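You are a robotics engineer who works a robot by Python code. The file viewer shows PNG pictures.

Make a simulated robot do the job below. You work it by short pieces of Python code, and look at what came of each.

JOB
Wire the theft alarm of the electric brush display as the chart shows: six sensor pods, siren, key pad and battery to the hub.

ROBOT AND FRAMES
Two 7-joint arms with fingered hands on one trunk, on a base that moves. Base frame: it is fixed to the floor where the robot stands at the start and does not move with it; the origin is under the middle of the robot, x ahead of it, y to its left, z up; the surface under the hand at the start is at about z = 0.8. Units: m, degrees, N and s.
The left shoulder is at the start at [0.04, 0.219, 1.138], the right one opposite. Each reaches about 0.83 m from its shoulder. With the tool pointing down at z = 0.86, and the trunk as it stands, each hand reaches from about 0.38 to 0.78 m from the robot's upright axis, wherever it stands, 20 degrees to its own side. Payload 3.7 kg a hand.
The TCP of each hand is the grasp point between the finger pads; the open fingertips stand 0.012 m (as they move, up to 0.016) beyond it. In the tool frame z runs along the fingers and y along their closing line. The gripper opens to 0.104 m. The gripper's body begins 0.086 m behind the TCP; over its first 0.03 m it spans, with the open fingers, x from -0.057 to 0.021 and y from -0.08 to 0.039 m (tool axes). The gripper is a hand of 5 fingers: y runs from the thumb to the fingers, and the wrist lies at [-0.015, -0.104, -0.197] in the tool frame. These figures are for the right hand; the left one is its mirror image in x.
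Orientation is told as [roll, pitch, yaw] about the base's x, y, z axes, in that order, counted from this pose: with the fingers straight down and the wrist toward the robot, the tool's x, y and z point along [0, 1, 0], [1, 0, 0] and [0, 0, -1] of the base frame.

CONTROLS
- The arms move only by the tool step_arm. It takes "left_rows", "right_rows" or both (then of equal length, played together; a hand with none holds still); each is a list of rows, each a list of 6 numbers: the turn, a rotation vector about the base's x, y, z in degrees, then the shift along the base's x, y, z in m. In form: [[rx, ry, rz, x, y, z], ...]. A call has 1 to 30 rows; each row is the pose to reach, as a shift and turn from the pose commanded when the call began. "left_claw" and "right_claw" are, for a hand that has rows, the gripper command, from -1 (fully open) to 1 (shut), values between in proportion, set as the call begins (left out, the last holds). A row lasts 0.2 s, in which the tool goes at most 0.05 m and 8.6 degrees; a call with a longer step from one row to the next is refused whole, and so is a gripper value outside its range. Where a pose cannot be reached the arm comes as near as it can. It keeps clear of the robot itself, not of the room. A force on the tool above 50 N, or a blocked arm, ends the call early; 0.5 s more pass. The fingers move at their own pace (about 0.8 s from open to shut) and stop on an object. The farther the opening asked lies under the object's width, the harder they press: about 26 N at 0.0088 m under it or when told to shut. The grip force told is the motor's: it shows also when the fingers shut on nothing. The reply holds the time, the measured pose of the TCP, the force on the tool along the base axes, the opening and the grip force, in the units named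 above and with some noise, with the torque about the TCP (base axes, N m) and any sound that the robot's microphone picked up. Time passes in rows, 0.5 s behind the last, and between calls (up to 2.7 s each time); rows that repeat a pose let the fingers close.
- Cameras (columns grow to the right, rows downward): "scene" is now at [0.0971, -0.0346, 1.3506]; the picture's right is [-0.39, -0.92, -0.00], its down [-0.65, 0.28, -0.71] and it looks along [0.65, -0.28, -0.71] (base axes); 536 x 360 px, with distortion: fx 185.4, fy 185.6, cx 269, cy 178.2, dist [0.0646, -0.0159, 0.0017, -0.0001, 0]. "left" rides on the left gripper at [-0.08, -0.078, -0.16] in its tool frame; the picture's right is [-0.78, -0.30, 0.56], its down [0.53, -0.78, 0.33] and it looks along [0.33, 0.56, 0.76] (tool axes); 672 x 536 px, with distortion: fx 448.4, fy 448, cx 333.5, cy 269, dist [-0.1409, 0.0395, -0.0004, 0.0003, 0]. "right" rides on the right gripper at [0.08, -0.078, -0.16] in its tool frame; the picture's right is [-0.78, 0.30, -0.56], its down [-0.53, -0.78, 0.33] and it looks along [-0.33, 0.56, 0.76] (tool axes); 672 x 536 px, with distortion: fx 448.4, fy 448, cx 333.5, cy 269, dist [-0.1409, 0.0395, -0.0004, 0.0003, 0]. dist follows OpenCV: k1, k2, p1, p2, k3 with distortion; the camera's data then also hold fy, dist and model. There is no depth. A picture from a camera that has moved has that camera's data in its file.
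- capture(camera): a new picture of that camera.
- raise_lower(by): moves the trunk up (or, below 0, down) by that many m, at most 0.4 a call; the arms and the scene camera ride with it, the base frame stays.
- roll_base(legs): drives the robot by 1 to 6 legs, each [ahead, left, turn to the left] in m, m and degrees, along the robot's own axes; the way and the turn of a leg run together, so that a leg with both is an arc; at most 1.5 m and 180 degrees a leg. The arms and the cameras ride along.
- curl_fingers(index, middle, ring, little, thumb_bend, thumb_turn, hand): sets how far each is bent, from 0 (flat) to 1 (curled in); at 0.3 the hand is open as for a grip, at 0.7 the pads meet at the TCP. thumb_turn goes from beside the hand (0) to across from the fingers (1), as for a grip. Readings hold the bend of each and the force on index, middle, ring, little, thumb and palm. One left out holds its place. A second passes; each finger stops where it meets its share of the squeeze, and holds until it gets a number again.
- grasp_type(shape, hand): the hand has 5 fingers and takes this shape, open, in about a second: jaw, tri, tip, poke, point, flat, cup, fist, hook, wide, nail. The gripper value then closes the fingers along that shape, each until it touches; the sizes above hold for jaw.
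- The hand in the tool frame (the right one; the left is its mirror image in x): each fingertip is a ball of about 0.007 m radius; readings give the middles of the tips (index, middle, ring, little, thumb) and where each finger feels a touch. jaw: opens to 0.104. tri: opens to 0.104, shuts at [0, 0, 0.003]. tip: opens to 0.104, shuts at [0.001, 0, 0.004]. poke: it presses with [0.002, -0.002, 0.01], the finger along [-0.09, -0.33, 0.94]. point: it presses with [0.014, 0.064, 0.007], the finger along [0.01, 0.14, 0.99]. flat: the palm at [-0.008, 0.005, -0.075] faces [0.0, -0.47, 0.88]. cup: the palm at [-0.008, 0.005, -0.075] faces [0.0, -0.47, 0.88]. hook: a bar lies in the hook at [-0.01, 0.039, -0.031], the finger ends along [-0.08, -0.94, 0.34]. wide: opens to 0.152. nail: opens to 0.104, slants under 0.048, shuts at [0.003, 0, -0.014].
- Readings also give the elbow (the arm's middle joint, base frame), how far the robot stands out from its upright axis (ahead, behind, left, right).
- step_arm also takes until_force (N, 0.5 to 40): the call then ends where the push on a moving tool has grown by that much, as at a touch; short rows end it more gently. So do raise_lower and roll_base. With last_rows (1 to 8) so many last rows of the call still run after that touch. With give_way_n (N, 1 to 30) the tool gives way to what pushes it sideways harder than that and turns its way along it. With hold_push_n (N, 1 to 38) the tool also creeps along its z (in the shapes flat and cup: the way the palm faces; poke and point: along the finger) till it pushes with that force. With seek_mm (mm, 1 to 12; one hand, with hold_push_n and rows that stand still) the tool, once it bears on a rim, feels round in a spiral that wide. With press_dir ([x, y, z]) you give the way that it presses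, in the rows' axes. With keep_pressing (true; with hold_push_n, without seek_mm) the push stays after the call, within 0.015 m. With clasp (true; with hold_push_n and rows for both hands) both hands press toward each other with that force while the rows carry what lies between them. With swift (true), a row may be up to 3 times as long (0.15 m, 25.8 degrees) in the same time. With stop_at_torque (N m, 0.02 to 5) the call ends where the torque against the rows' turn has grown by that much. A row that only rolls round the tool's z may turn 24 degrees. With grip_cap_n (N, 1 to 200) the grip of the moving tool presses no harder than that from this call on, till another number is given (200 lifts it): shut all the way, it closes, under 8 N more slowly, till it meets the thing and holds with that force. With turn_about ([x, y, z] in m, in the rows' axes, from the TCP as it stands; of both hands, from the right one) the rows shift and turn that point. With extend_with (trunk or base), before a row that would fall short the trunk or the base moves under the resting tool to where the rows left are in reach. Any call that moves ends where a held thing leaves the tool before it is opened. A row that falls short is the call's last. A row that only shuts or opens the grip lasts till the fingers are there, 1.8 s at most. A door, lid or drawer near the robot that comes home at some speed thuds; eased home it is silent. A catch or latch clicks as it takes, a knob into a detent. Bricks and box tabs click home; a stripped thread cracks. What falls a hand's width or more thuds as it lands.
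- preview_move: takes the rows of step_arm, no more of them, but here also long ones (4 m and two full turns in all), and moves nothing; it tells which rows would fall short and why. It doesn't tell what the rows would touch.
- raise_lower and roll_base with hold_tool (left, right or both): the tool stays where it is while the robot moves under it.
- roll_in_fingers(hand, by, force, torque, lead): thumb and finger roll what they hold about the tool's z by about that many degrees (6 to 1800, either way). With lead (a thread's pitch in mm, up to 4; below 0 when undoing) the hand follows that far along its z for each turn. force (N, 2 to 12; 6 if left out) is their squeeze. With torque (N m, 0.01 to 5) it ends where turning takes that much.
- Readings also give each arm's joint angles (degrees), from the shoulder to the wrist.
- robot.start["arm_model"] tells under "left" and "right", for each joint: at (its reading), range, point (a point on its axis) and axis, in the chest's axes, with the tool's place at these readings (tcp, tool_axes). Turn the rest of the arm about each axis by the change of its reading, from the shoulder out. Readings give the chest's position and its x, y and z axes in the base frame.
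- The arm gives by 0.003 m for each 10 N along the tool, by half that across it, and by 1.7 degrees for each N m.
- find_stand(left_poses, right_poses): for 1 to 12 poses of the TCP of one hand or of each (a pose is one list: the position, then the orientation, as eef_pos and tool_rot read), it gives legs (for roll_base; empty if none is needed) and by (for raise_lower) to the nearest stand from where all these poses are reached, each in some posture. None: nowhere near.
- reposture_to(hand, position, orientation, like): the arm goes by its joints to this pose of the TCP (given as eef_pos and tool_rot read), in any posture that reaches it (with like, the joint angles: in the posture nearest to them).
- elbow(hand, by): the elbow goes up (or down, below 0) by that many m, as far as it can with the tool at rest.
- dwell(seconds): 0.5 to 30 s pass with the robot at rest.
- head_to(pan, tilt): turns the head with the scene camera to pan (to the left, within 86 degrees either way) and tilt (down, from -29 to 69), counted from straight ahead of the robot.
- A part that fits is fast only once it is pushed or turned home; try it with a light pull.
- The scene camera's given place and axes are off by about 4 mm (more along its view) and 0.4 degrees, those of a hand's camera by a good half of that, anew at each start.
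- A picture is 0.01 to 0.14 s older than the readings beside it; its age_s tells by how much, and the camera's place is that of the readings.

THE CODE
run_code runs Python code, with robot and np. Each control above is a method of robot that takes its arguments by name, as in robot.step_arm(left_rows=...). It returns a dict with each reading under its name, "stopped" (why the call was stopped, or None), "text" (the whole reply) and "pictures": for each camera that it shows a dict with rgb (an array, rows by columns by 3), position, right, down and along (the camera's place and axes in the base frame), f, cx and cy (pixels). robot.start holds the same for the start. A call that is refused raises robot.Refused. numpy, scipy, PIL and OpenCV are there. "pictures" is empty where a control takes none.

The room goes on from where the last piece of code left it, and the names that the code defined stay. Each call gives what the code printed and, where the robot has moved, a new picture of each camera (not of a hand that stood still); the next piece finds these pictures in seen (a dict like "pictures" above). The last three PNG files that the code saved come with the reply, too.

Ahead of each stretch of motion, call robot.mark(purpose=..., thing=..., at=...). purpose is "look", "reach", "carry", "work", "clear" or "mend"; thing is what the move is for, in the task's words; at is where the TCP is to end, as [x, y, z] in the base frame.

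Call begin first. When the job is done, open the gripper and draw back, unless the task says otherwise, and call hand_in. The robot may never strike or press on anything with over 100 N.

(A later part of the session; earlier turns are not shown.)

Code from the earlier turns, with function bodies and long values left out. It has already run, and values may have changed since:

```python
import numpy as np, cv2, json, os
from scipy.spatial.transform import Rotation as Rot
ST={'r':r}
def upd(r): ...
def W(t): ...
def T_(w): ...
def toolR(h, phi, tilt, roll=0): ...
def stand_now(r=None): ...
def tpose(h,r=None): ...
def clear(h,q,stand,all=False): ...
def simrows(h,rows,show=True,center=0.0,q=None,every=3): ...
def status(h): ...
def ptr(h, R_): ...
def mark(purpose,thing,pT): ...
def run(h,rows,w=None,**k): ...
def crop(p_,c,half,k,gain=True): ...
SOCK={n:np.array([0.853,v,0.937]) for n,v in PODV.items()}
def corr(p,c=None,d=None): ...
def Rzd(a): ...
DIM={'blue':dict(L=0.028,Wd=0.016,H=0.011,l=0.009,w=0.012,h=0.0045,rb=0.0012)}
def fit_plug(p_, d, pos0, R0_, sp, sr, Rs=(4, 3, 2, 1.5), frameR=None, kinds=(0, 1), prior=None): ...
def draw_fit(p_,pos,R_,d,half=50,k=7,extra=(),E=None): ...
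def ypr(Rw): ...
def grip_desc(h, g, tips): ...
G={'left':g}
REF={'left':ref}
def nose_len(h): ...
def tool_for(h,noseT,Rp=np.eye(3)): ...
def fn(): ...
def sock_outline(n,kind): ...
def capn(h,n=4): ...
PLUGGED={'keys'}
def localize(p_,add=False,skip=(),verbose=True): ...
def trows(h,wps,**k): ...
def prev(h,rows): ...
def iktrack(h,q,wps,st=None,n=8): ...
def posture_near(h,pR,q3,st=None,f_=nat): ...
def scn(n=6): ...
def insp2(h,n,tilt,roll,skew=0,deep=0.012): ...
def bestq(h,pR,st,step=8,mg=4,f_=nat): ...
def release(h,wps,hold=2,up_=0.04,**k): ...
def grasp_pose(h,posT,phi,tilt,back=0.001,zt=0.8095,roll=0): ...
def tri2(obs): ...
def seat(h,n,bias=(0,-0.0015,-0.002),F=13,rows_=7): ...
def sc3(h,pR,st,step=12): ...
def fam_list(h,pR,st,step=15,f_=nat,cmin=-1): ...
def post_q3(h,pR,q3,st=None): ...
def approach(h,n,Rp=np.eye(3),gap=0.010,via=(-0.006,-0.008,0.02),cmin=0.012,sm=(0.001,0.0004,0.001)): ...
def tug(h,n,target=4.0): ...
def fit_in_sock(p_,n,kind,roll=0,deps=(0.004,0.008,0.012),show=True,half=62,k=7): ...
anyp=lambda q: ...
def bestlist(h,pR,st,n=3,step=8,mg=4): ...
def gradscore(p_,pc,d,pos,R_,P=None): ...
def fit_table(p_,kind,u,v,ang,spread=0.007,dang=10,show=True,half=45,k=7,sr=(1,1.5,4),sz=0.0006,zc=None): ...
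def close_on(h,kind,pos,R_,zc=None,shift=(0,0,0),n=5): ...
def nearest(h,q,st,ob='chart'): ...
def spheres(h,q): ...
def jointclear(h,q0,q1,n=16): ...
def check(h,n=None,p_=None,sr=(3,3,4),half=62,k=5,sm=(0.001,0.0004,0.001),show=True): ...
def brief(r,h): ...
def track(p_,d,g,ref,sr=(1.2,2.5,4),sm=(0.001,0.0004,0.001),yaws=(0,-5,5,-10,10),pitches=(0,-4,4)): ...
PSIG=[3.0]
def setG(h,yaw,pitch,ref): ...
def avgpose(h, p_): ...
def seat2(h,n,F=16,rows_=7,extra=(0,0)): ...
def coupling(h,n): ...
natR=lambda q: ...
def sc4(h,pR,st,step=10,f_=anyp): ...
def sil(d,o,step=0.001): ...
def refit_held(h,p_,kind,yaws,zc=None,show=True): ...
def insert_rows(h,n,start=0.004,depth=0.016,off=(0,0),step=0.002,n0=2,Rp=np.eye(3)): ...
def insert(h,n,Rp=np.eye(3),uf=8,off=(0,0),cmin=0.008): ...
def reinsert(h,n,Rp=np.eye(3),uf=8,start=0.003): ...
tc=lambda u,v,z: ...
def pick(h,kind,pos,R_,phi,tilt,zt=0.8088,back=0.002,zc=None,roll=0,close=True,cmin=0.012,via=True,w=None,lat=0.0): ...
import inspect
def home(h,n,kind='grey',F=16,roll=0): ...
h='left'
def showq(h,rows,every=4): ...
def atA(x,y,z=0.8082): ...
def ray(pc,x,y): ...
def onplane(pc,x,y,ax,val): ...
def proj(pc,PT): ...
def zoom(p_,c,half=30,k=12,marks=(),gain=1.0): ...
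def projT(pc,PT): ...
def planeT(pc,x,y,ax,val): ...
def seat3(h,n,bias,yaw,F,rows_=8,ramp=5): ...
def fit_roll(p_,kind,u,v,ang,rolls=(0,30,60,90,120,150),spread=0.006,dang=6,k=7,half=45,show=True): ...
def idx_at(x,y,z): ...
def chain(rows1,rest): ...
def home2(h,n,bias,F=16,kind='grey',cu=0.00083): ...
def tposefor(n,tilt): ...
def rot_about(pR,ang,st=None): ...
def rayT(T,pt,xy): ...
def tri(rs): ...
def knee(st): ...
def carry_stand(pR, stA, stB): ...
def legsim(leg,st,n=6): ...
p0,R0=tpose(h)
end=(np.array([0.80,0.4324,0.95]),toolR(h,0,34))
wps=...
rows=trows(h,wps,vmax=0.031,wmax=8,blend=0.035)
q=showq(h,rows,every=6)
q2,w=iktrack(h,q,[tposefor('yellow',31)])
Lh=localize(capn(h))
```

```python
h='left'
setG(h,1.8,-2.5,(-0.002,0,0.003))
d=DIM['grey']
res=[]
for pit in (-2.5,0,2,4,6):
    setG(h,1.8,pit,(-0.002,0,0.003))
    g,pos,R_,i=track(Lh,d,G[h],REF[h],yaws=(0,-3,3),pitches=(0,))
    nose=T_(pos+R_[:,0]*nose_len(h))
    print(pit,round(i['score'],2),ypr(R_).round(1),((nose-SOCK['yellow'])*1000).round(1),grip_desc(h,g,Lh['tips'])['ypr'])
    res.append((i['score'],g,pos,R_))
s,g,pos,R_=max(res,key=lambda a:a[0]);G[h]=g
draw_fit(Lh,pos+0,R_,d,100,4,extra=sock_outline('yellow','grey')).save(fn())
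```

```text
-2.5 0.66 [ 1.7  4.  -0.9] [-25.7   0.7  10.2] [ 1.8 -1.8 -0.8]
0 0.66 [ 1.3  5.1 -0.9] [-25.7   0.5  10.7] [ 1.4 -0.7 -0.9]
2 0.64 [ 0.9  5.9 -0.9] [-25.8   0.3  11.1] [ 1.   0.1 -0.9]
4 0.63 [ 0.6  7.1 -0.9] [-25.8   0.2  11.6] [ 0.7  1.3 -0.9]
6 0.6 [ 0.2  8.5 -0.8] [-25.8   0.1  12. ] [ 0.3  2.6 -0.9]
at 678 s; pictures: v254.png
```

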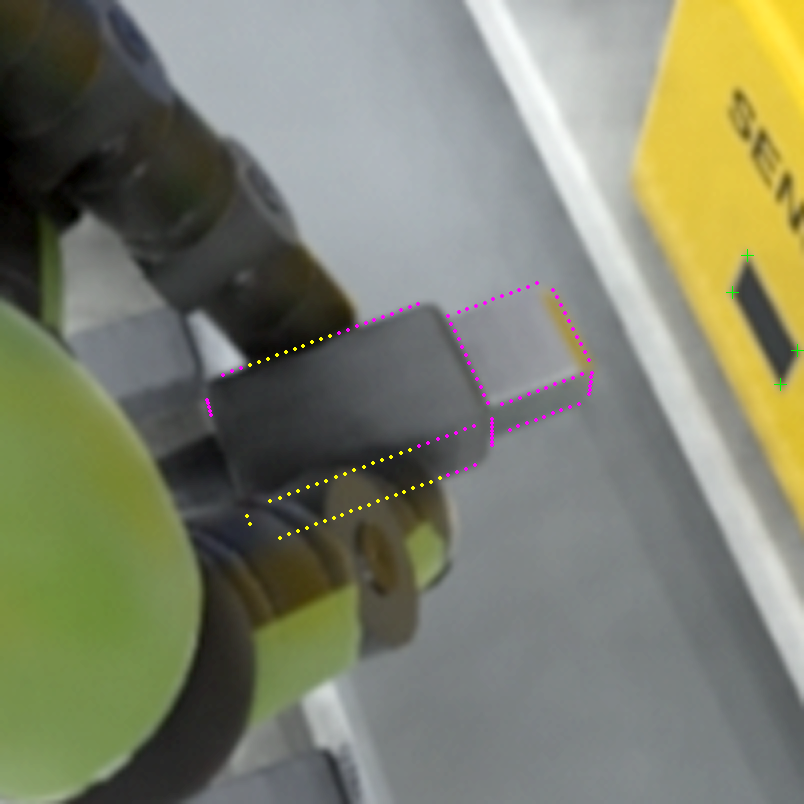

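```python
G[h]=res[0][1]
Rp=Rot.from_euler('y',-1.5,degrees=True).as_matrix()
pre=tool_for(h,SOCK['yellow']-[0.009,0,0],Rp);print(pre[0],ptr(h,pre[1]))
mark('carry','grey plug to the yellow sensor pod',pre[0])
p_=approach(h,'yellow',Rp=Rp,gap=0.009,via=None)
```

```text
[0.8158 0.4344 0.9391] [-1.7612 31.2854  0.8915]
sim [142.  67.  97.  84. -15. -14. -80.] (0.048, 'pod_yellow') end [141.  68.  99.  78. -14.  -9. -81.] {'pod_yellow': 0.024, 'br_yellow': 0.042, 'br_green': 0.028}
 t 678.9 stop:  | F [ 0.4 -0.5 -0.7] w 0.0114 ff [10.9, 0.1, 0.0, 0.1, 10.9, 0.0] q [143, 67, 96, 82, -16, -13, -80]
 T [0.8171 0.4346 0.9388] ptr [-1.8 31.   0.9] elb [0.614 0.144 1.309] {'pod_yellow': 0.045, 'br_green': 0.049}
loc [1.  0.1 0.3] [-0.   -0.03 -0.01] {'yellow': 0.1}
fit 0.56 ypr [-4.3  2.   0.4] nose-sock mm [-8.8 -1.9 -0.1] in pinch [-2.4 -1.  -0.5] [-1.9 12.8  2.2] [ -1.3 -12.1   2.9]
at 679 s; pictures: scene, left, v255.png
```

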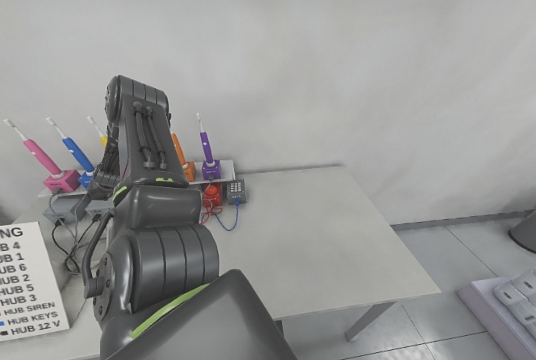

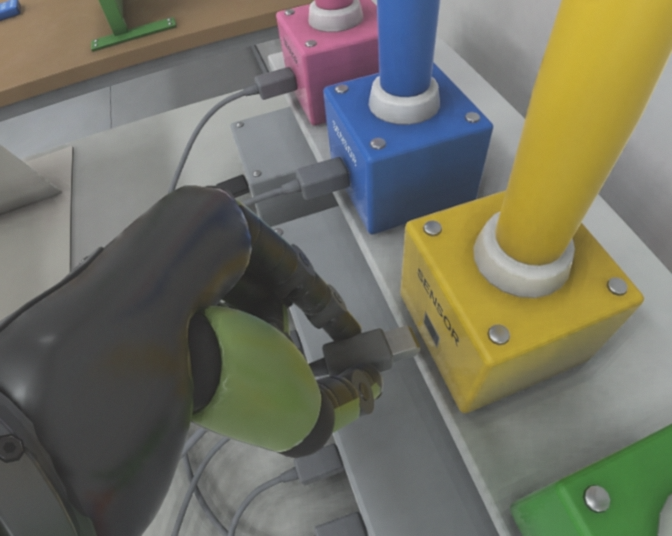

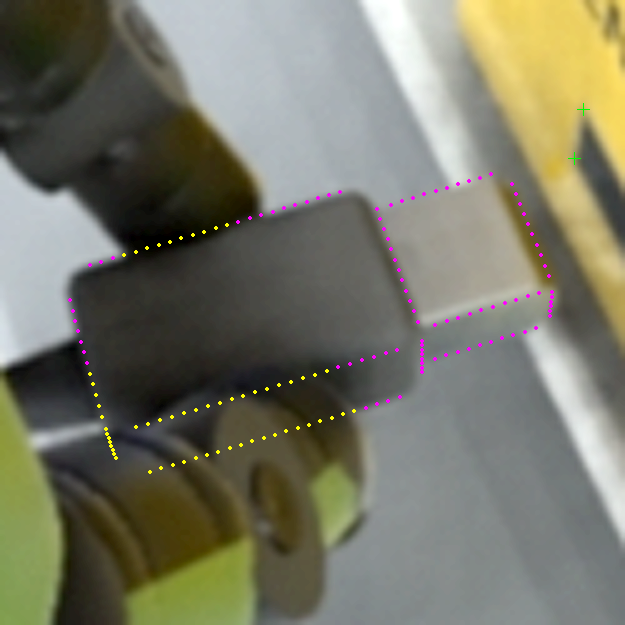

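```python
Lh=localize(capn(h))
g0=G[h]
res=[]
for pit in (-4,-1,2):
    setG(h,-2,pit,(-0.001,0,0.0028))
    g,pos,R_,i=track(Lh,d,G[h],REF[h],yaws=(0,-3,3),pitches=(0,))
    nose=T_(pos+R_[:,0]*nose_len(h))
    gd=grip_desc(h,g,Lh['tips'])
    print(pit,round(i['score'],2),ypr(R_).round(1),((nose-SOCK['yellow'])*1000).round(1),gd['ypr'],gd['index'],gd['thumb'])
    res.append((i['score'],g,pos,R_))
G[h]=g0
nose,R_=check(h,'yellow',Lh,half=75,k=6)
```

```text
loc [1.  0.1 0.3] [-0.   -0.03 -0.01] {'yellow': 0.1}
-4 0.61 [-1.4 -5.1  0.5] [-8.8  0.2 -4.8] [ 0.5 -8.1 -0.2] [-1.6 12.3  3.5] [ -2.4 -12.6   4.2]
-1 0.56 [-4.2  2.3  0.5] [-8.7 -1.8 -0.1] [-2.2 -0.7 -0.4] [-1.9 12.9  2.3] [ -1.4 -12.1   3. ]
2 0.56 [-4.7  3.9  0.7] [-8.7 -2.   0.6] [-2.7  0.9 -0.2] [-2.  12.8  2.3] [ -1.2 -12.    3.1]
fit 0.56 ypr [-4.4  2.3  0.5] nose-sock mm [-8.8 -1.9  0. ] in pinch [-2.5 -0.7 -0.4] [-1.9 12.9  2.2] [ -1.3 -12.    2.9]
at 679 s; pictures: v256.png
```

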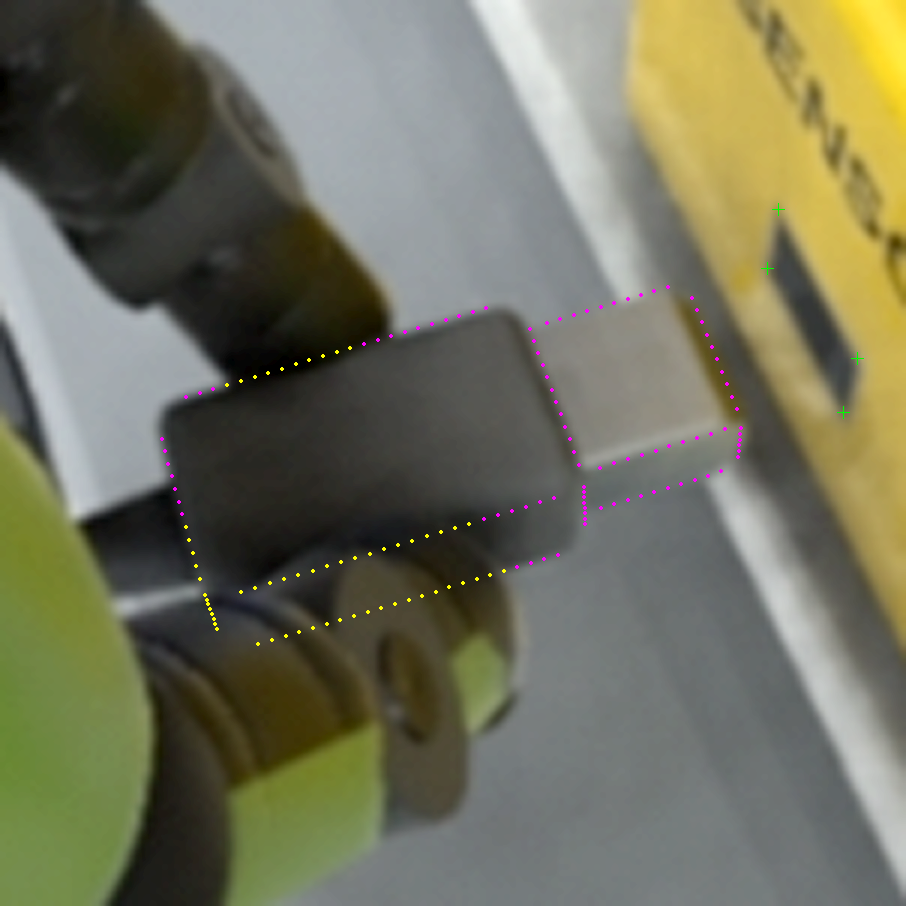

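```python
from PIL import Image, ImageDraw
print(d)
a=draw_fit(Lh,res[0][2]+0,res[0][3],d,75,6,extra=sock_outline('yellow','grey'));a.save(fn())
c=projT(Lh,SOCK['yellow']-[0.025,0,0]);print(c)
```

```text
{'L': 0.0275, 'Wd': 0.016, 'H': 0.012, 'l': 0.012, 'w': 0.012, 'h': 0.008, 'rb': 0.0017}
[375.4171 347.4855]
at 679 s; pictures: v257.png
```

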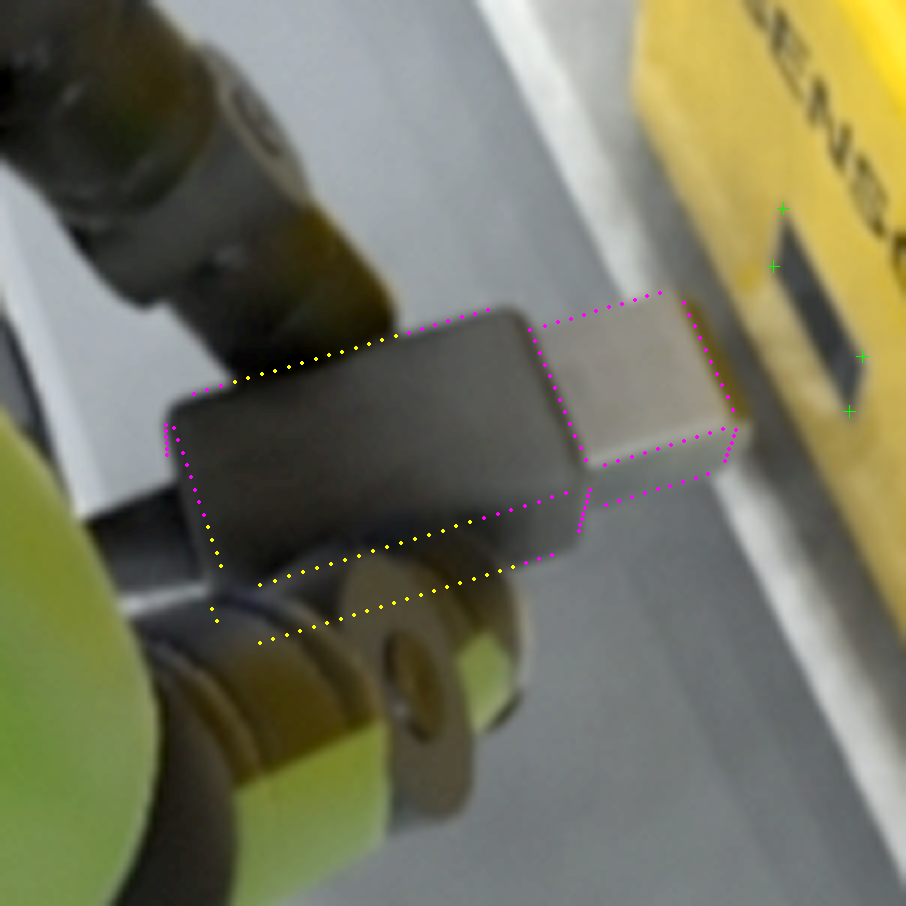

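```python
import cv2
pc=corr(Lh)
ims=[capn(h) for _ in range(4)]
avg=np.mean([q_['rgb'].astype(float) for q_ in ims],0)
def mirr(X):
    XT=np.array([T_(x) for x in X]);XT[:,0]=2*SOCK['yellow'][0]-XT[:,0];return np.array([W(x) for x in XT])
def boxedges(pos,R_,x0,x1,w_,h_):
    C=[np.array([x,y,z]) for x in(x0,x1) for y in(-w_/2,w_/2) for z in(-h_/2,h_/2)];E=[]
    for i in range(8):
        for j in range(i+1,8):
            if (np.abs(C[i]-C[j])>1e-9).sum()==1:E.append((pos+R_@C[i],pos+R_@C[j]))
    return E
x0,y0,x1,y1=380,295,470,395;k=9
sub=avg[y0:y1,x0:x1]
bl=sub[...,2];g_=np.clip((bl-40)/(130-40),0,1)*255
A=cv2.resize(sub.astype(np.uint8),None,fx=k,fy=k,interpolation=cv2.INTER_CUBIC)
B=cv2.resize(np.dstack([g_]*3).astype(np.uint8),None,fx=k,fy=k,interpolation=cv2.INTER_CUBIC)
IB=Image.fromarray(B);D=ImageDraw.Draw(IB)
for (s,g,pos,R_),col in zip(res[:2],((255,0,0),(0,255,0))):
    for a,b in boxedges(pos,R_,d['L']/2,d['L']/2+d['l'],d['w'],d['h']):
        pa,pb=proj(pc,mirr([a,b]));D.line([(pa[0]-x0+.5)*k,(pa[1]-y0+.5)*k,(pb[0]-x0+.5)*k,(pb[1]-y0+.5)*k],fill=col)
Image.fromarray(np.hstack([A,np.array(IB)])).save(fn())
```

```text
at 679 s; pictures: v258.png
```

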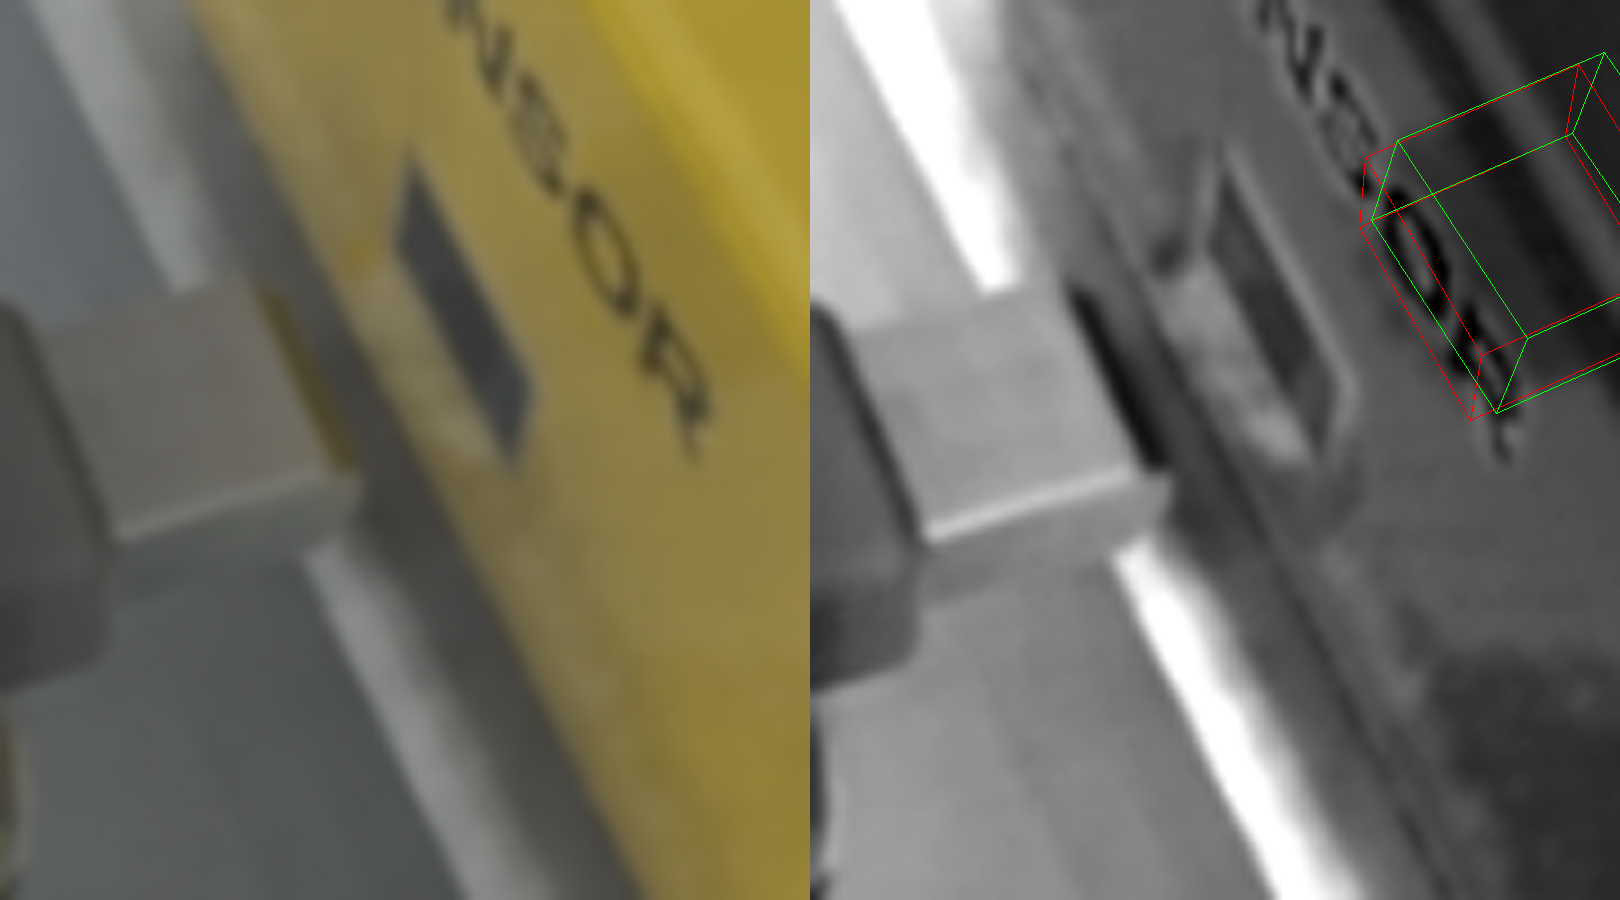

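```python
Rp=Rzd(-0.8)@Rot.from_euler('y',-2.0,degrees=True).as_matrix()
e=tool_for(h,SOCK['yellow']+[0.014,0,0],Rp);print(e[0],ptr(h,e[1]))
p_=insert(h,'yellow',Rp=Rp,off=(-0.0005,0.0012))
```

```text
[0.8395 0.4347 0.939 ] [ 1.6758 30.6813  0.2501]
sim [137.  67. 102.  76. -12.  -5. -79.] (0.02, 'pod_yellow') 12
 t 682.0 stop: stopped in row 12 (left hand): the force on the tool changed by as muc | F [-3.1  0.7  1.1] w 0.0093 ff [25.6, 0.0, 0.0, 0.0, 24.9, 0.0] q [138, 67, 101, 78, -13, -6, -78]
 T [0.833  0.4335 0.9409] ptr [ 2.  30.7  0.2] elb [0.617 0.136 1.306] {'pod_yellow': 0.025, 'br_yellow': 0.043, 'br_green': 0.025}
fit 0.66 ypr [-1.7  2.3  0.6] nose-sock mm [ 7.5 -0.6  0.7] in pinch [-3.7 -0.4  0.2] [-1.8 12.1  1.9] [ -1.6 -11.5   3. ]
at 682 s; pictures: scene, left, v259.png
```

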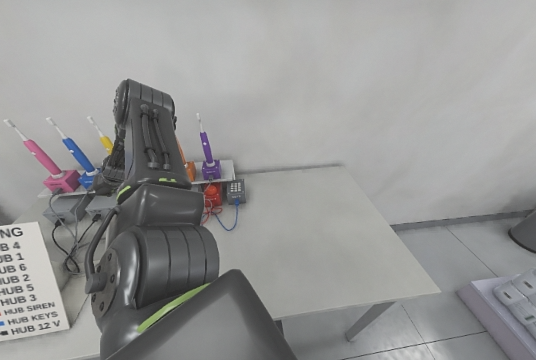

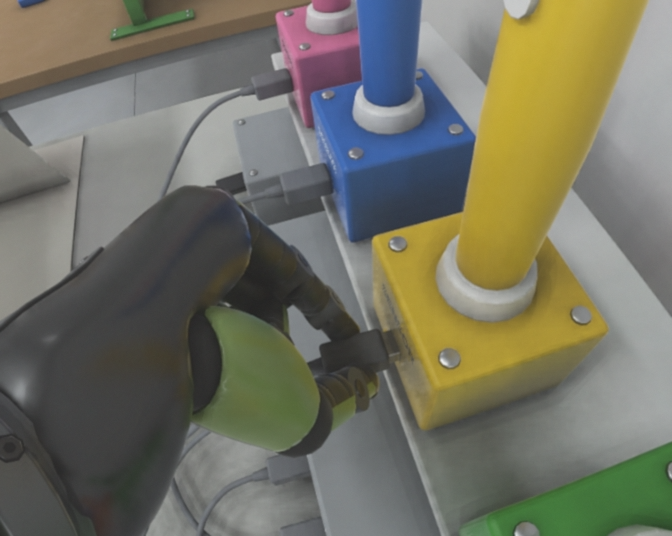

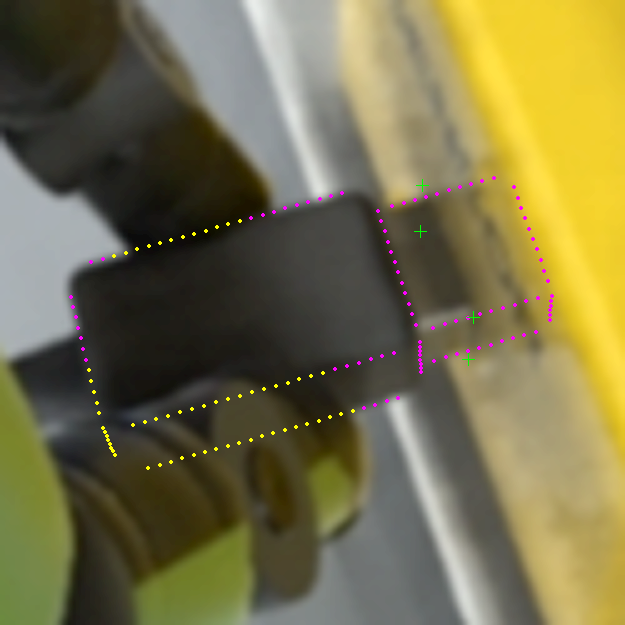

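```python
mark('work','press the plug home in the yellow sensor pod and pull-test it',(0.838,0.4335,0.940))
p_=home2(h,'yellow',(0,-0.006,-0.0012),cu=0.0009)
```

```text
t 684.1 stop:  | F [-14.9   5.9   2.9] w 0.0094 ff [28.7, 0.1, 0.0, 0.0, 22.5, 0.0] q [135, 67, 103, 76, -12, -4, -78]
   > heard: snap
 T [0.8389 0.4312 0.9399] ptr [ 2.3 30.4  0.5] elb [0.622 0.131 1.299] {'pod_yellow': 0.022, 'br_yellow': 0.04, 'pod_green': 0.049, 'br_green': 0.02}
meanF [-14.1598   6.3148   2.92  ] M [0.0455 0.0231 0.07  ]
 t 685.8 stop:  | F [ 5.4 -0.4 -1. ] w 0.0087 ff [23.3, 0.1, 0.0, 0.0, 23.7, 0.1] q [139, 67, 100, 78, -14, -7, -78]
 T [0.8355 0.4323 0.9414] ptr [ 1.4 31.4  0.3] elb [0.618 0.137 1.305] {'pod_yellow': 0.023, 'br_yellow': 0.041, 'br_green': 0.025}
tug [-0.0168  0.0087  0.0014] [ 5.  -0.1 -0.8]
no sockets seen
insock 0.63 ypr [ 4.8 -2.3 -0.5] nose-sock [11.2  0.2 -0.3] gap mm 0.8
at 686 s; pictures: scene, v260.png
```

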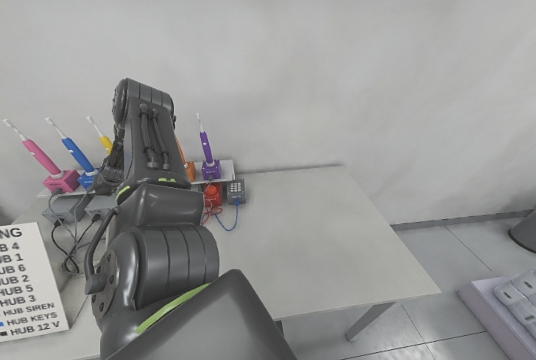

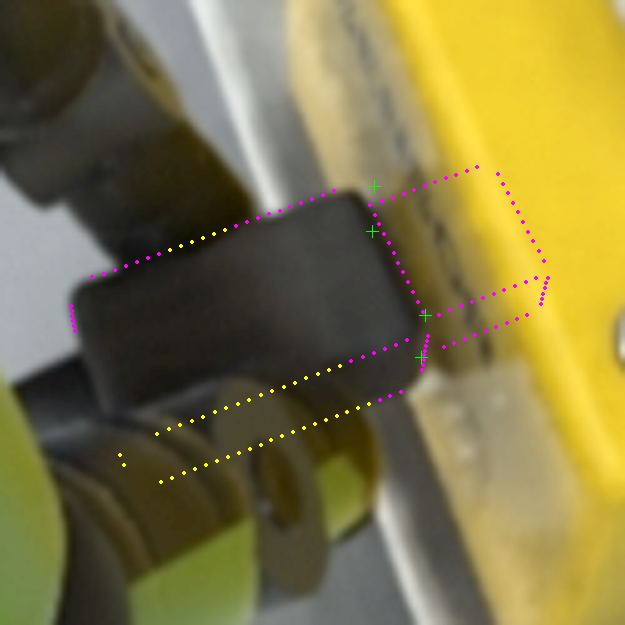

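```python
PLUGGED.add('yellow')
print(T_(seen['scene']['position']), ST['r']['left_joint_angles'] if 'left_joint_angles' in ST['r'] else [k for k in ST['r'] if k.startswith('left')])
for end,ya,ti in (((0.68,0.16,1.03),0,25),((0.66,0.10,1.03),0,20),((0.64,0.05,1.03),0,20),((0.66,0.20,1.05),0,20)):
    rows=release(h,[((0.775,0.40,1.005),toolR(h,0,30)),(end,toolR(h,ya,ti))])
```

```text
[ 0.2106 -0.0522  1.4485] ['left_eef_pos', 'left_tool_rot', 'left_force', 'left_mean force', 'left_moment', 'left_gripper_width', 'left_grip_force', 'left_shape', 'left_bend', 'left_finger forces', 'left_fingertips', 'left_touch', 'left_joint angles', 'left_elbow', "left joints allow a turn about the tool's z of"]
sim [129.   9. 116. 138.   1.  -9. -72.] (0.026, 'pod_yellow') 13
sim [129.  -3. 123. 138.   4.   5. -68.] (0.026, 'pod_yellow') 15
sim [129. -13. 130. 138.   9.  13. -64.] (0.026, 'pod_yellow') 16
sim [137.  13. 106. 139.  -9.  -6. -76.] (0.026, 'pod_yellow') 13
at 686 s; pictures: none, as the robot has not moved
```

```python
end=(0.69,0.22,1.04)
rows=release(h,[((0.78,0.40,1.005),toolR(h,0,30))])
mark('clear','let go of the plug in the yellow sensor pod and draw back',end)
r=run(h,rows,w=0.028)
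La=capn(h)
rows=trows(h,[(end,toolR(h,0,24))]);q,w=simrows(h,rows,show=False);print(q.round(),w,len(rows),prev(h,rows))
if w[0]>0.03:
    r=upd(robot.step_arm(left_rows=rows,left_claw=-1));brief(r,h);status(h)
Image.fromarray(La['rgb']).save(fn())
```

```text
sim [150.  52.  89. 100. -19. -14. -79.] (0.026, 'pod_yellow') 7
 t 689.6 stop:  | F [ 0.3 -0.6  0.6] w 0.0301 ff [0.1, 0.0, 0.1, 0.1, 0.1, 0.0] q [151, 53, 88, 99, -20, -13, -78]
 T [0.7757 0.4035 1.0044] ptr [ 0.5 29.8  0.1] elb [0.597 0.109 1.384] {}
[136.  19. 106. 134.  -9. -11. -75.] (0.084, 'br_green') 8 every row is in reach
 t 692.3 stop:  | F [ 0.4 -0.1  0.1] w 0.0965 ff [0.1, 0.1, 0.0, 0.0, 0.0, 0.1] q [135, 19, 105, 133, -12, -10, -72]
 T [0.6908 0.2191 1.0416] ptr [-0.5 23.9  0. ] elb [ 0.533 -0.071  1.436] {}
at 692 s; pictures: scene, left, v261.png
```

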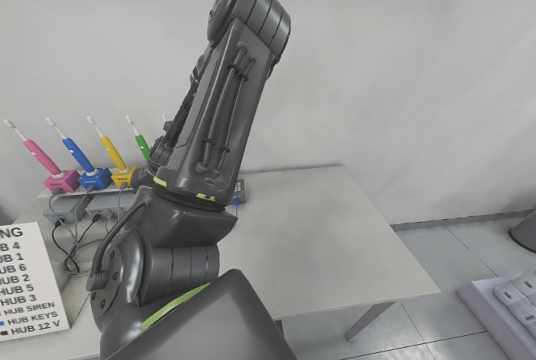

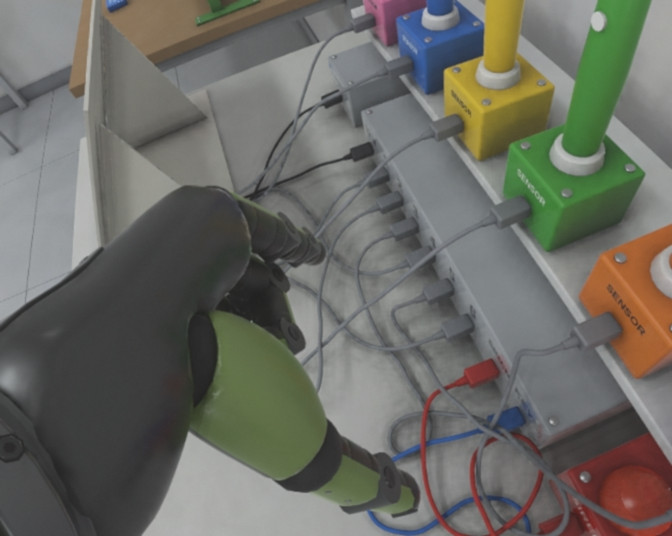

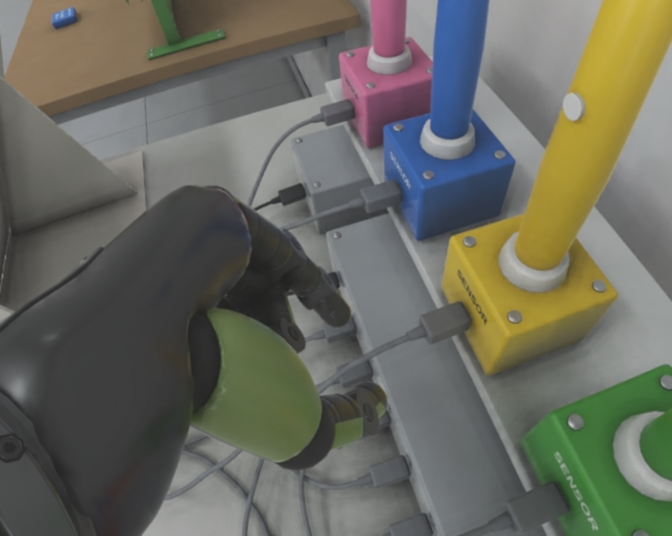

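```python
Lb=capn(h)
avg=np.mean([capn(h)['rgb'].astype(float) for _ in range(3)],0).astype('u1')
Image.fromarray(cv2.resize(avg[0:300,280:620],None,fx=4,fy=4,interpolation=cv2.INTER_CUBIC)).save(fn())
Image.fromarray(cv2.resize(avg[230:536,340:672],None,fx=4,fy=4,interpolation=cv2.INTER_CUBIC)).save(fn())
print(list(SOCK.keys()))
kinds={n:'grey' for n in SOCK};print(DIM.keys())
for n in SOCK:
    print(n,projT(corr(Lb),SOCK[n]).round())
rr=robot.capture(camera='right');Image.fromarray(rr['pictures']['right']['rgb']).save(fn())
```

```text
['pink', 'blue', 'yellow', 'green', 'orange', 'purple', 'h12', 'h1', 'h2', 'h3', 'h4', 'h5', 'h6', 'hs', 'hk', 'siren', 'keys', 'bat', 'Tc']
dict_keys(['blue', 'black', 'red', 'grey'])
pink [374.  18.]
blue [411.  62.]
yellow [460. 121.]
green [526. 205.]
orange [614. 324.]
purple [732. 492.]
h12 [373. 147.]
h1 [388. 173.]
h2 [401. 197.]
h3 [417. 223.]
h4 [433. 253.]
h5 [451. 285.]
h6 [471. 321.]
hs [496. 367.]
hk [522. 415.]
siren [577. 521.]
keys [670. 692.]
bat [341.  94.]
Tc [421.   6.]
at 697 s; pictures: v262.png, v263.png, v264.png
```

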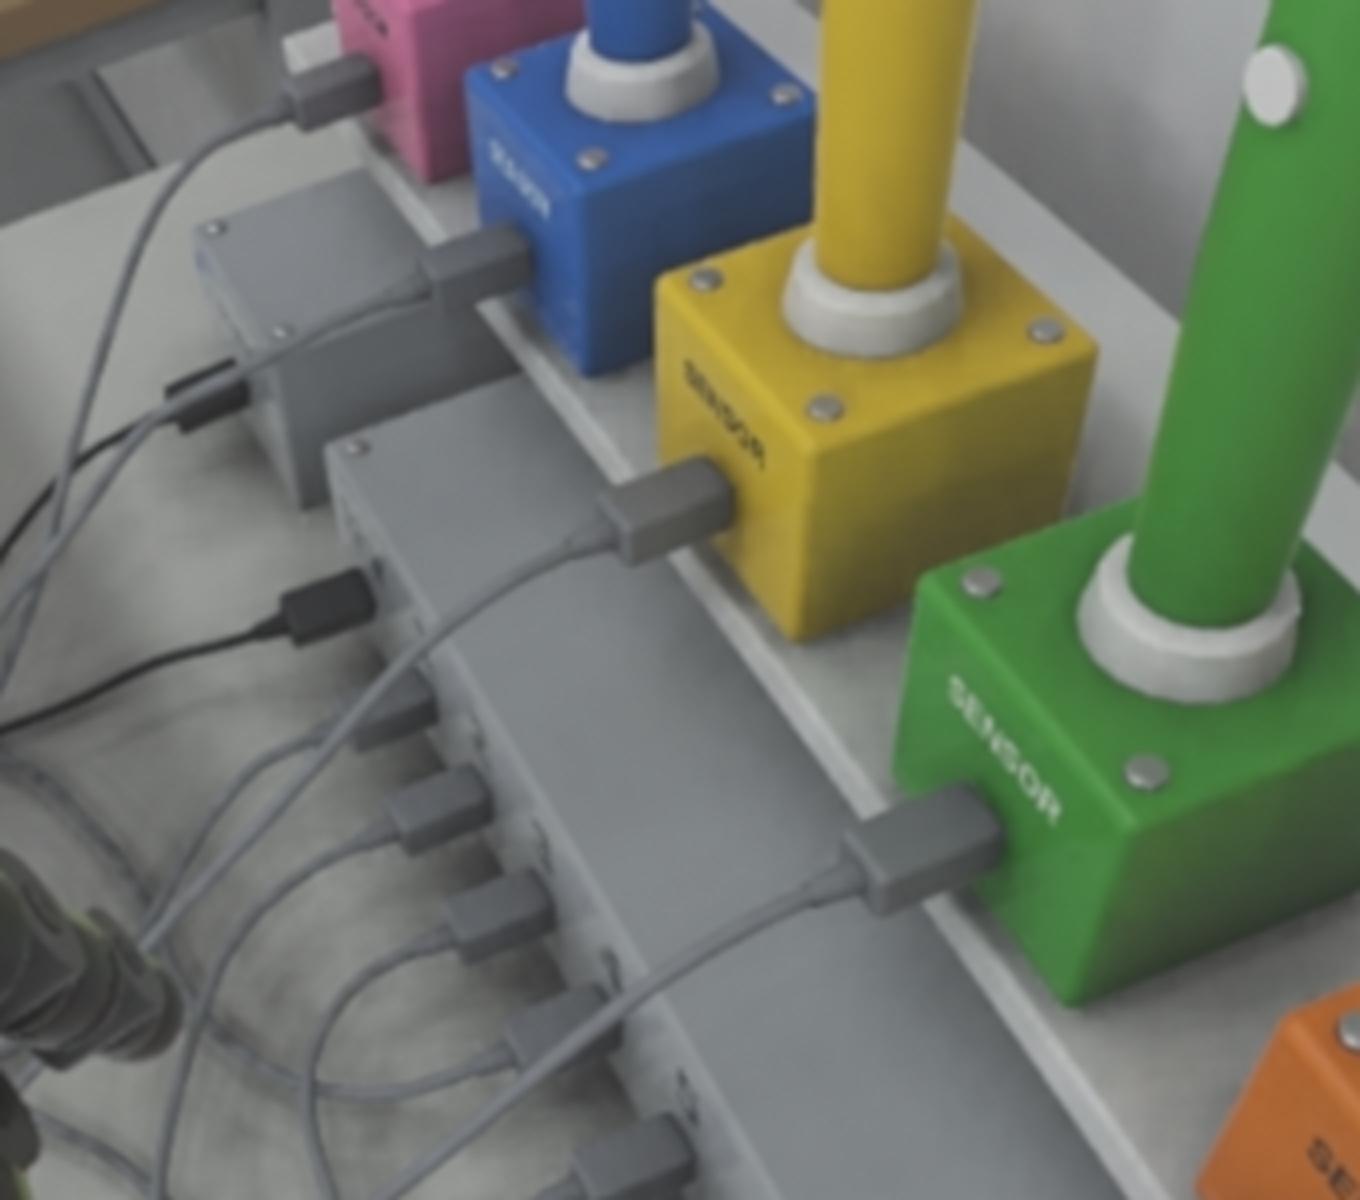

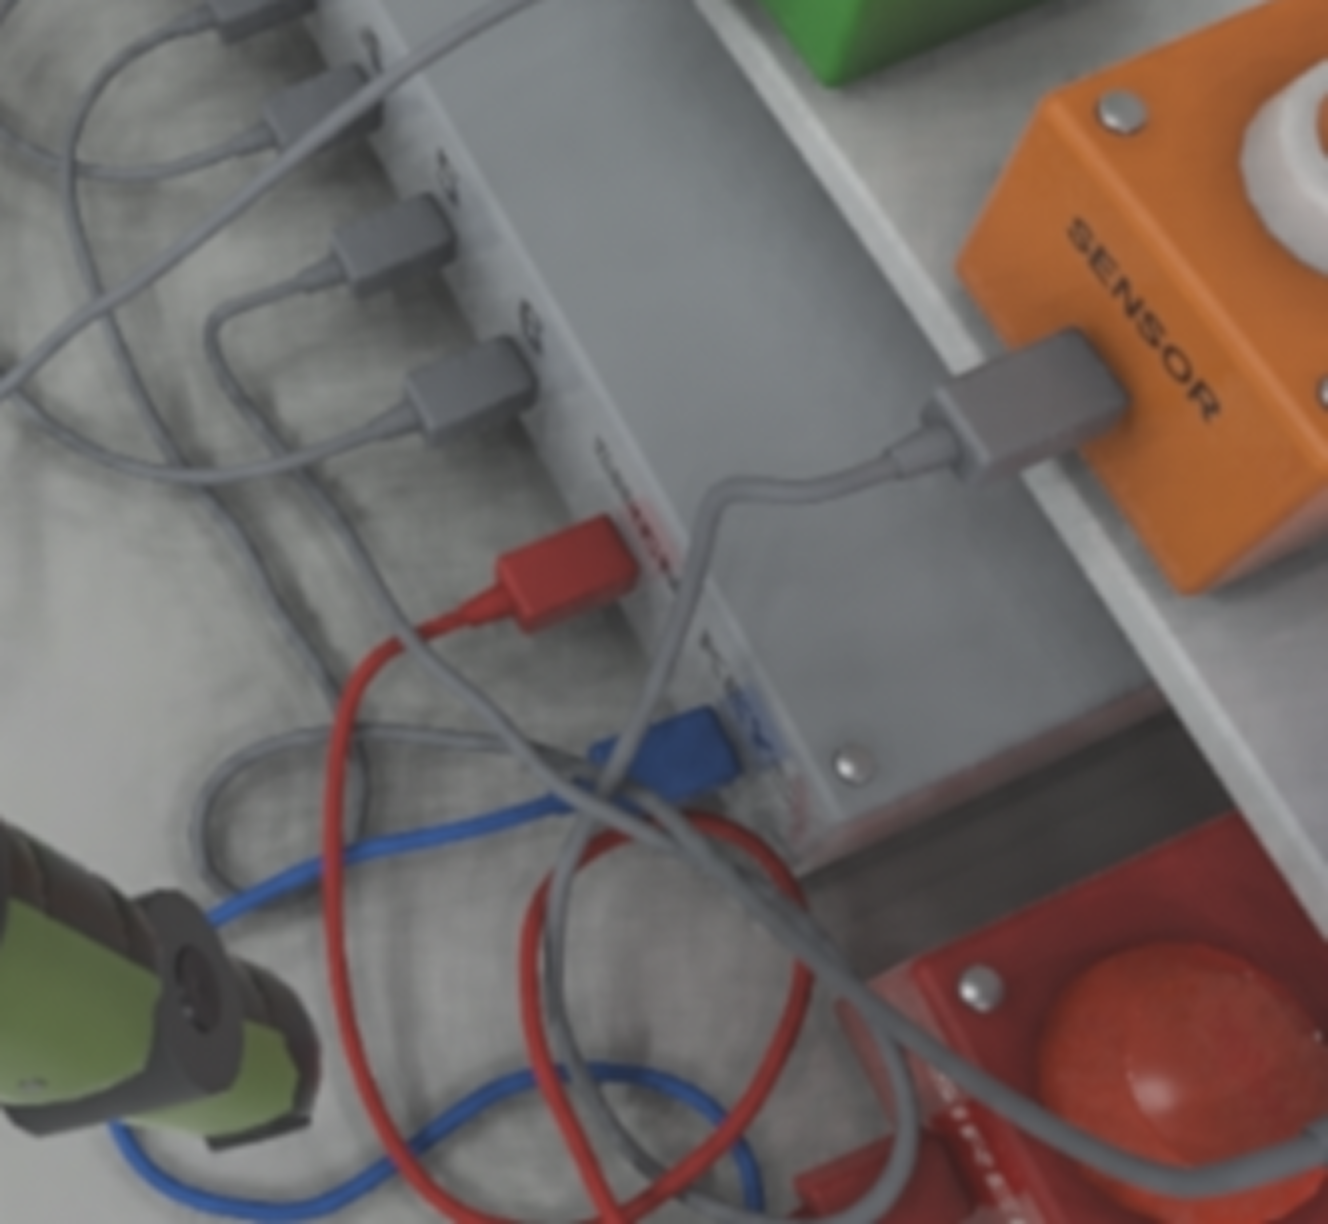

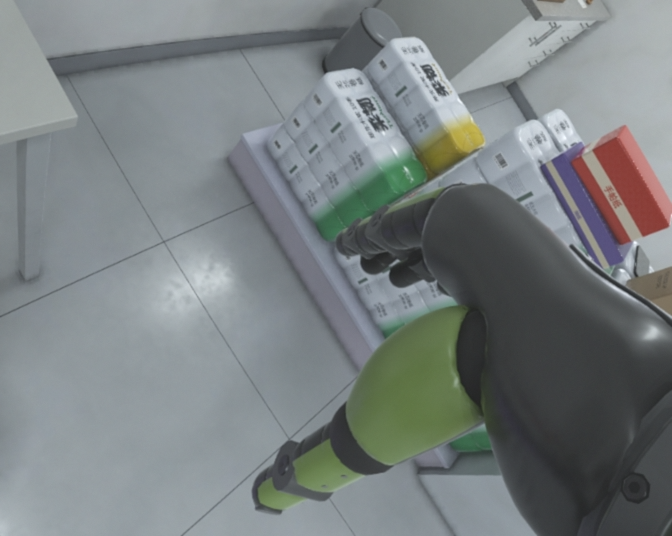

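```python
Lb['rgb']=avg
for n,kd in (('pink','grey'),('blue','grey'),('yellow','grey'),('green','grey'),('orange','grey'),('h1','grey'),('h2','grey'),('h3','grey'),('h4','grey'),('h5','grey'),('h6','grey'),('hs','red'),('hk','blue'),('h12','black'),('bat','black')):
    try:
        print(n,end=' ');fit_in_sock(Lb,n,kd,deps=(DIM[kd]['l'],),show=False)
    except Exception as e:print('err',e)
S=np.mean([robot.capture(camera='scene')['pictures']['scene']['rgb'].astype(float) for _ in range(3)],0).astype('u1')
Image.fromarray(cv2.resize(S[100:340,0:280],None,fx=5,fy=5,interpolation=cv2.INTER_CUBIC)).save(fn())
```

```text
pink insock 0.91 ypr [-3.   3.8 -0.8] nose-sock [11.5 -1.   1. ] gap mm 0.5
blue insock 0.75 ypr [-4.1  2.9  0.2] nose-sock [13.  -1.2  0.7] gap mm -1.0
yellow insock 0.84 ypr [-3.   6.3 -1. ] nose-sock [12.1 -1.2  2.1] gap mm -0.1
green insock 0.81 ypr [ 1.   1.9 -1.2] nose-sock [10.9  0.2  0.8] gap mm 1.1
orange insock 0.76 ypr [-1.2  4.  -2. ] nose-sock [12.  -0.2  1.4] gap mm 0.0
h1 insock 0.75 ypr [ 2.5 -0.6 -1.8] nose-sock [11.6  0.8 -0.1] gap mm 0.4
h2 insock 0.84 ypr [ 0.5  2.7 -0.8] nose-sock [11.5 -0.   0.9] gap mm 0.5
h3 insock 0.78 ypr [ 0.4  2.  -0.8] nose-sock [11.7 -0.1  0.8] gap mm 0.3
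h4 insock 0.51 ypr [-1.9  3.5  1.8] nose-sock [11.5 -0.2  1.2] gap mm 0.5
h5 insock 0.64 ypr [-0.2  3.5 -1.2] nose-sock [11.7 -0.1  1.3] gap mm 0.3
h6 insock 0.56 ypr [ 0.1  2.9 -1.8] nose-sock [11.6 -0.   1.3] gap mm 0.4
hs insock 0.85 ypr [-0.6  2.3 -3. ] nose-sock [13.6 -0.   0.9] gap mm 0.4
hk insock 0.69 ypr [-4.   2.2  4.9] nose-sock [ 9.2 -0.1  0.2] gap mm 0.0
h12 insock 0.68 ypr [-2.   1.5 -2.8] nose-sock [ 7.9 -0.   0.5] gap mm 1.3
bat insock 0.91 ypr [ 2.1  3.7 -1.6] nose-sock [ 7.6 -0.   0.9] gap mm 1.6
at 699 s; pictures: v265.png
```

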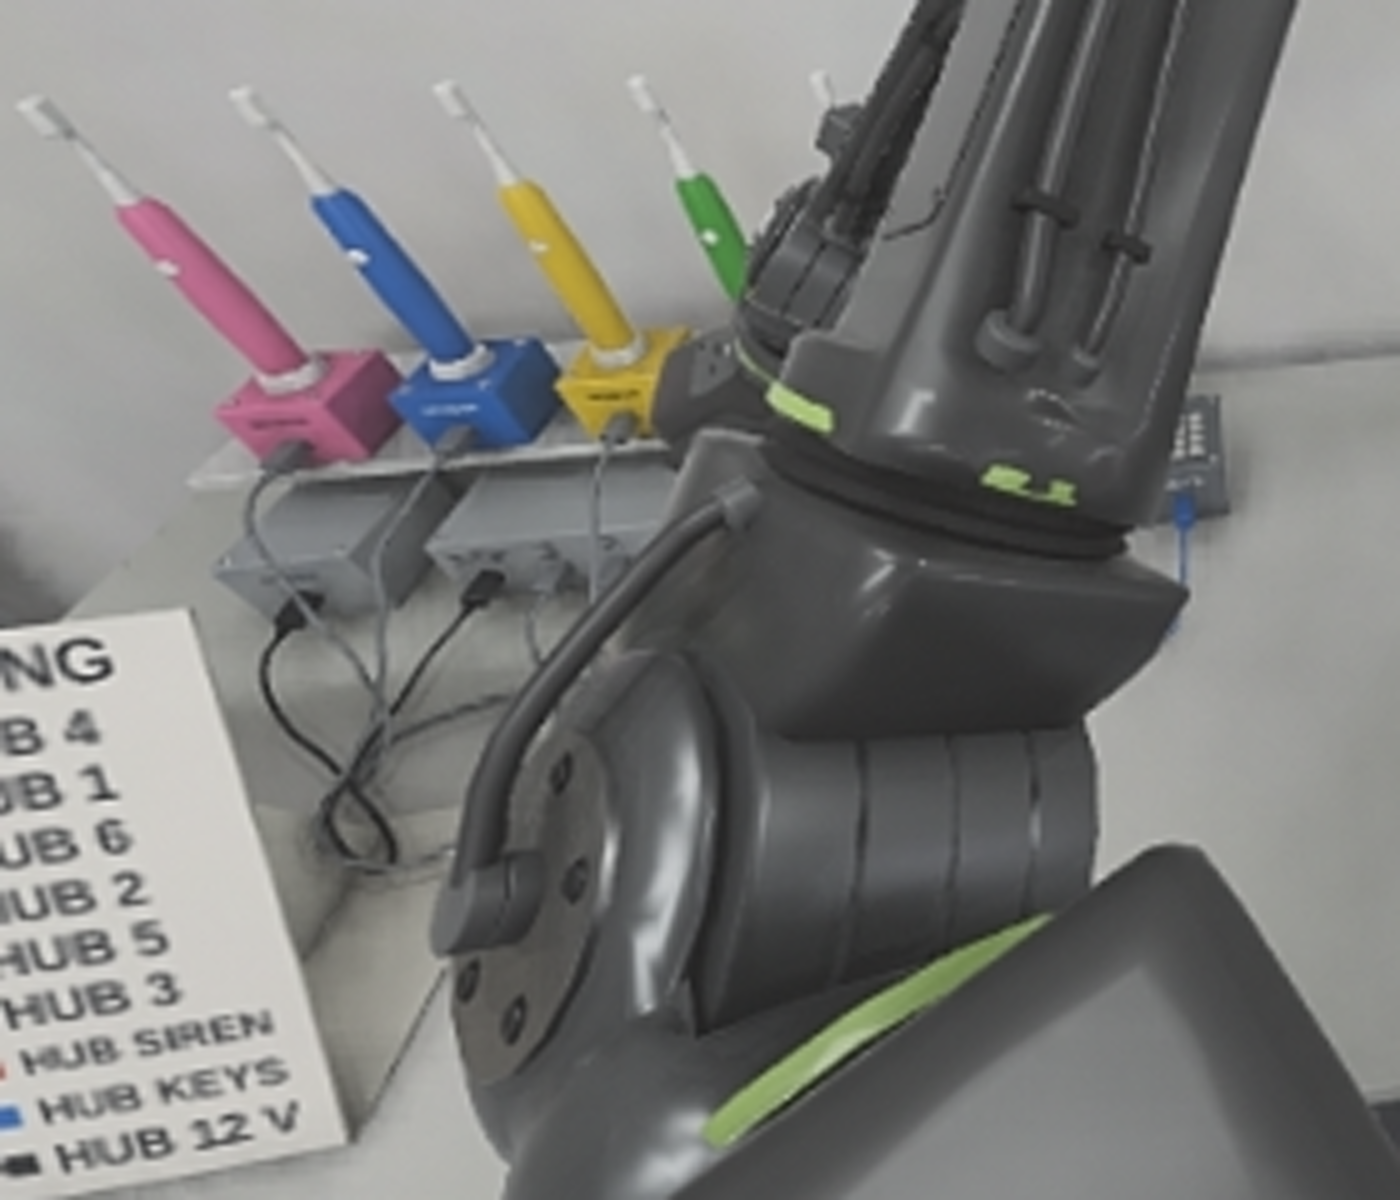

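```python
print(DIM['black'],SOCK['bat'],SOCK['h12'])
for n,kd in (('pink','grey'),('blue','grey'),('yellow','grey')):
    print(n,end=' ');fit_in_sock(La,n,kd,deps=(DIM[kd]['l'],),show=False)
print('bat',end=' ');fit_in_sock(La,'bat','black',deps=(DIM['black']['l'],),show=True,half=32,k=12)
print('h12',end=' ');fit_in_sock(Lb,'h12','black',deps=(DIM['black']['l'],),show=True,half=32,k=12)
I,m=crop(La,projT(corr(La),SOCK['bat']),32,12);J,m=crop(Lb,projT(corr(Lb),SOCK['h12']),32,12)
Image.fromarray(np.hstack([np.array(I),np.array(J)])).save(fn())
```

```text
{'L': 0.0275, 'Wd': 0.016, 'H': 0.012, 'l': 0.0092, 'w': 0.0055, 'h': 0.0055, 'rb': 0.0017, 'round': True} [0.8004 0.6775 0.8287] [0.801  0.5522 0.8286]
pink insock 0.89 ypr [ 0.5  2.3 -0.5] nose-sock [12.3 -1.   0.3] gap mm -0.3
blue insock 0.75 ypr [-2.4  4.1 -0.4] nose-sock [12.  -2.1  1.9] gap mm -0.0
yellow insock 0.73 ypr [ 1.1  4.  -0.5] nose-sock [11.5 -1.2  2.9] gap mm 0.5
bat insock 0.69 ypr [ 4.   1.4 -5. ] nose-sock [ 9.1  0.2 -1.1] gap mm 0.1
h12 insock 0.68 ypr [-2.   1.5 -2.8] nose-sock [ 7.9 -0.   0.5] gap mm 1.3
at 699 s; pictures: v266.png, v267.png, v268.png
```

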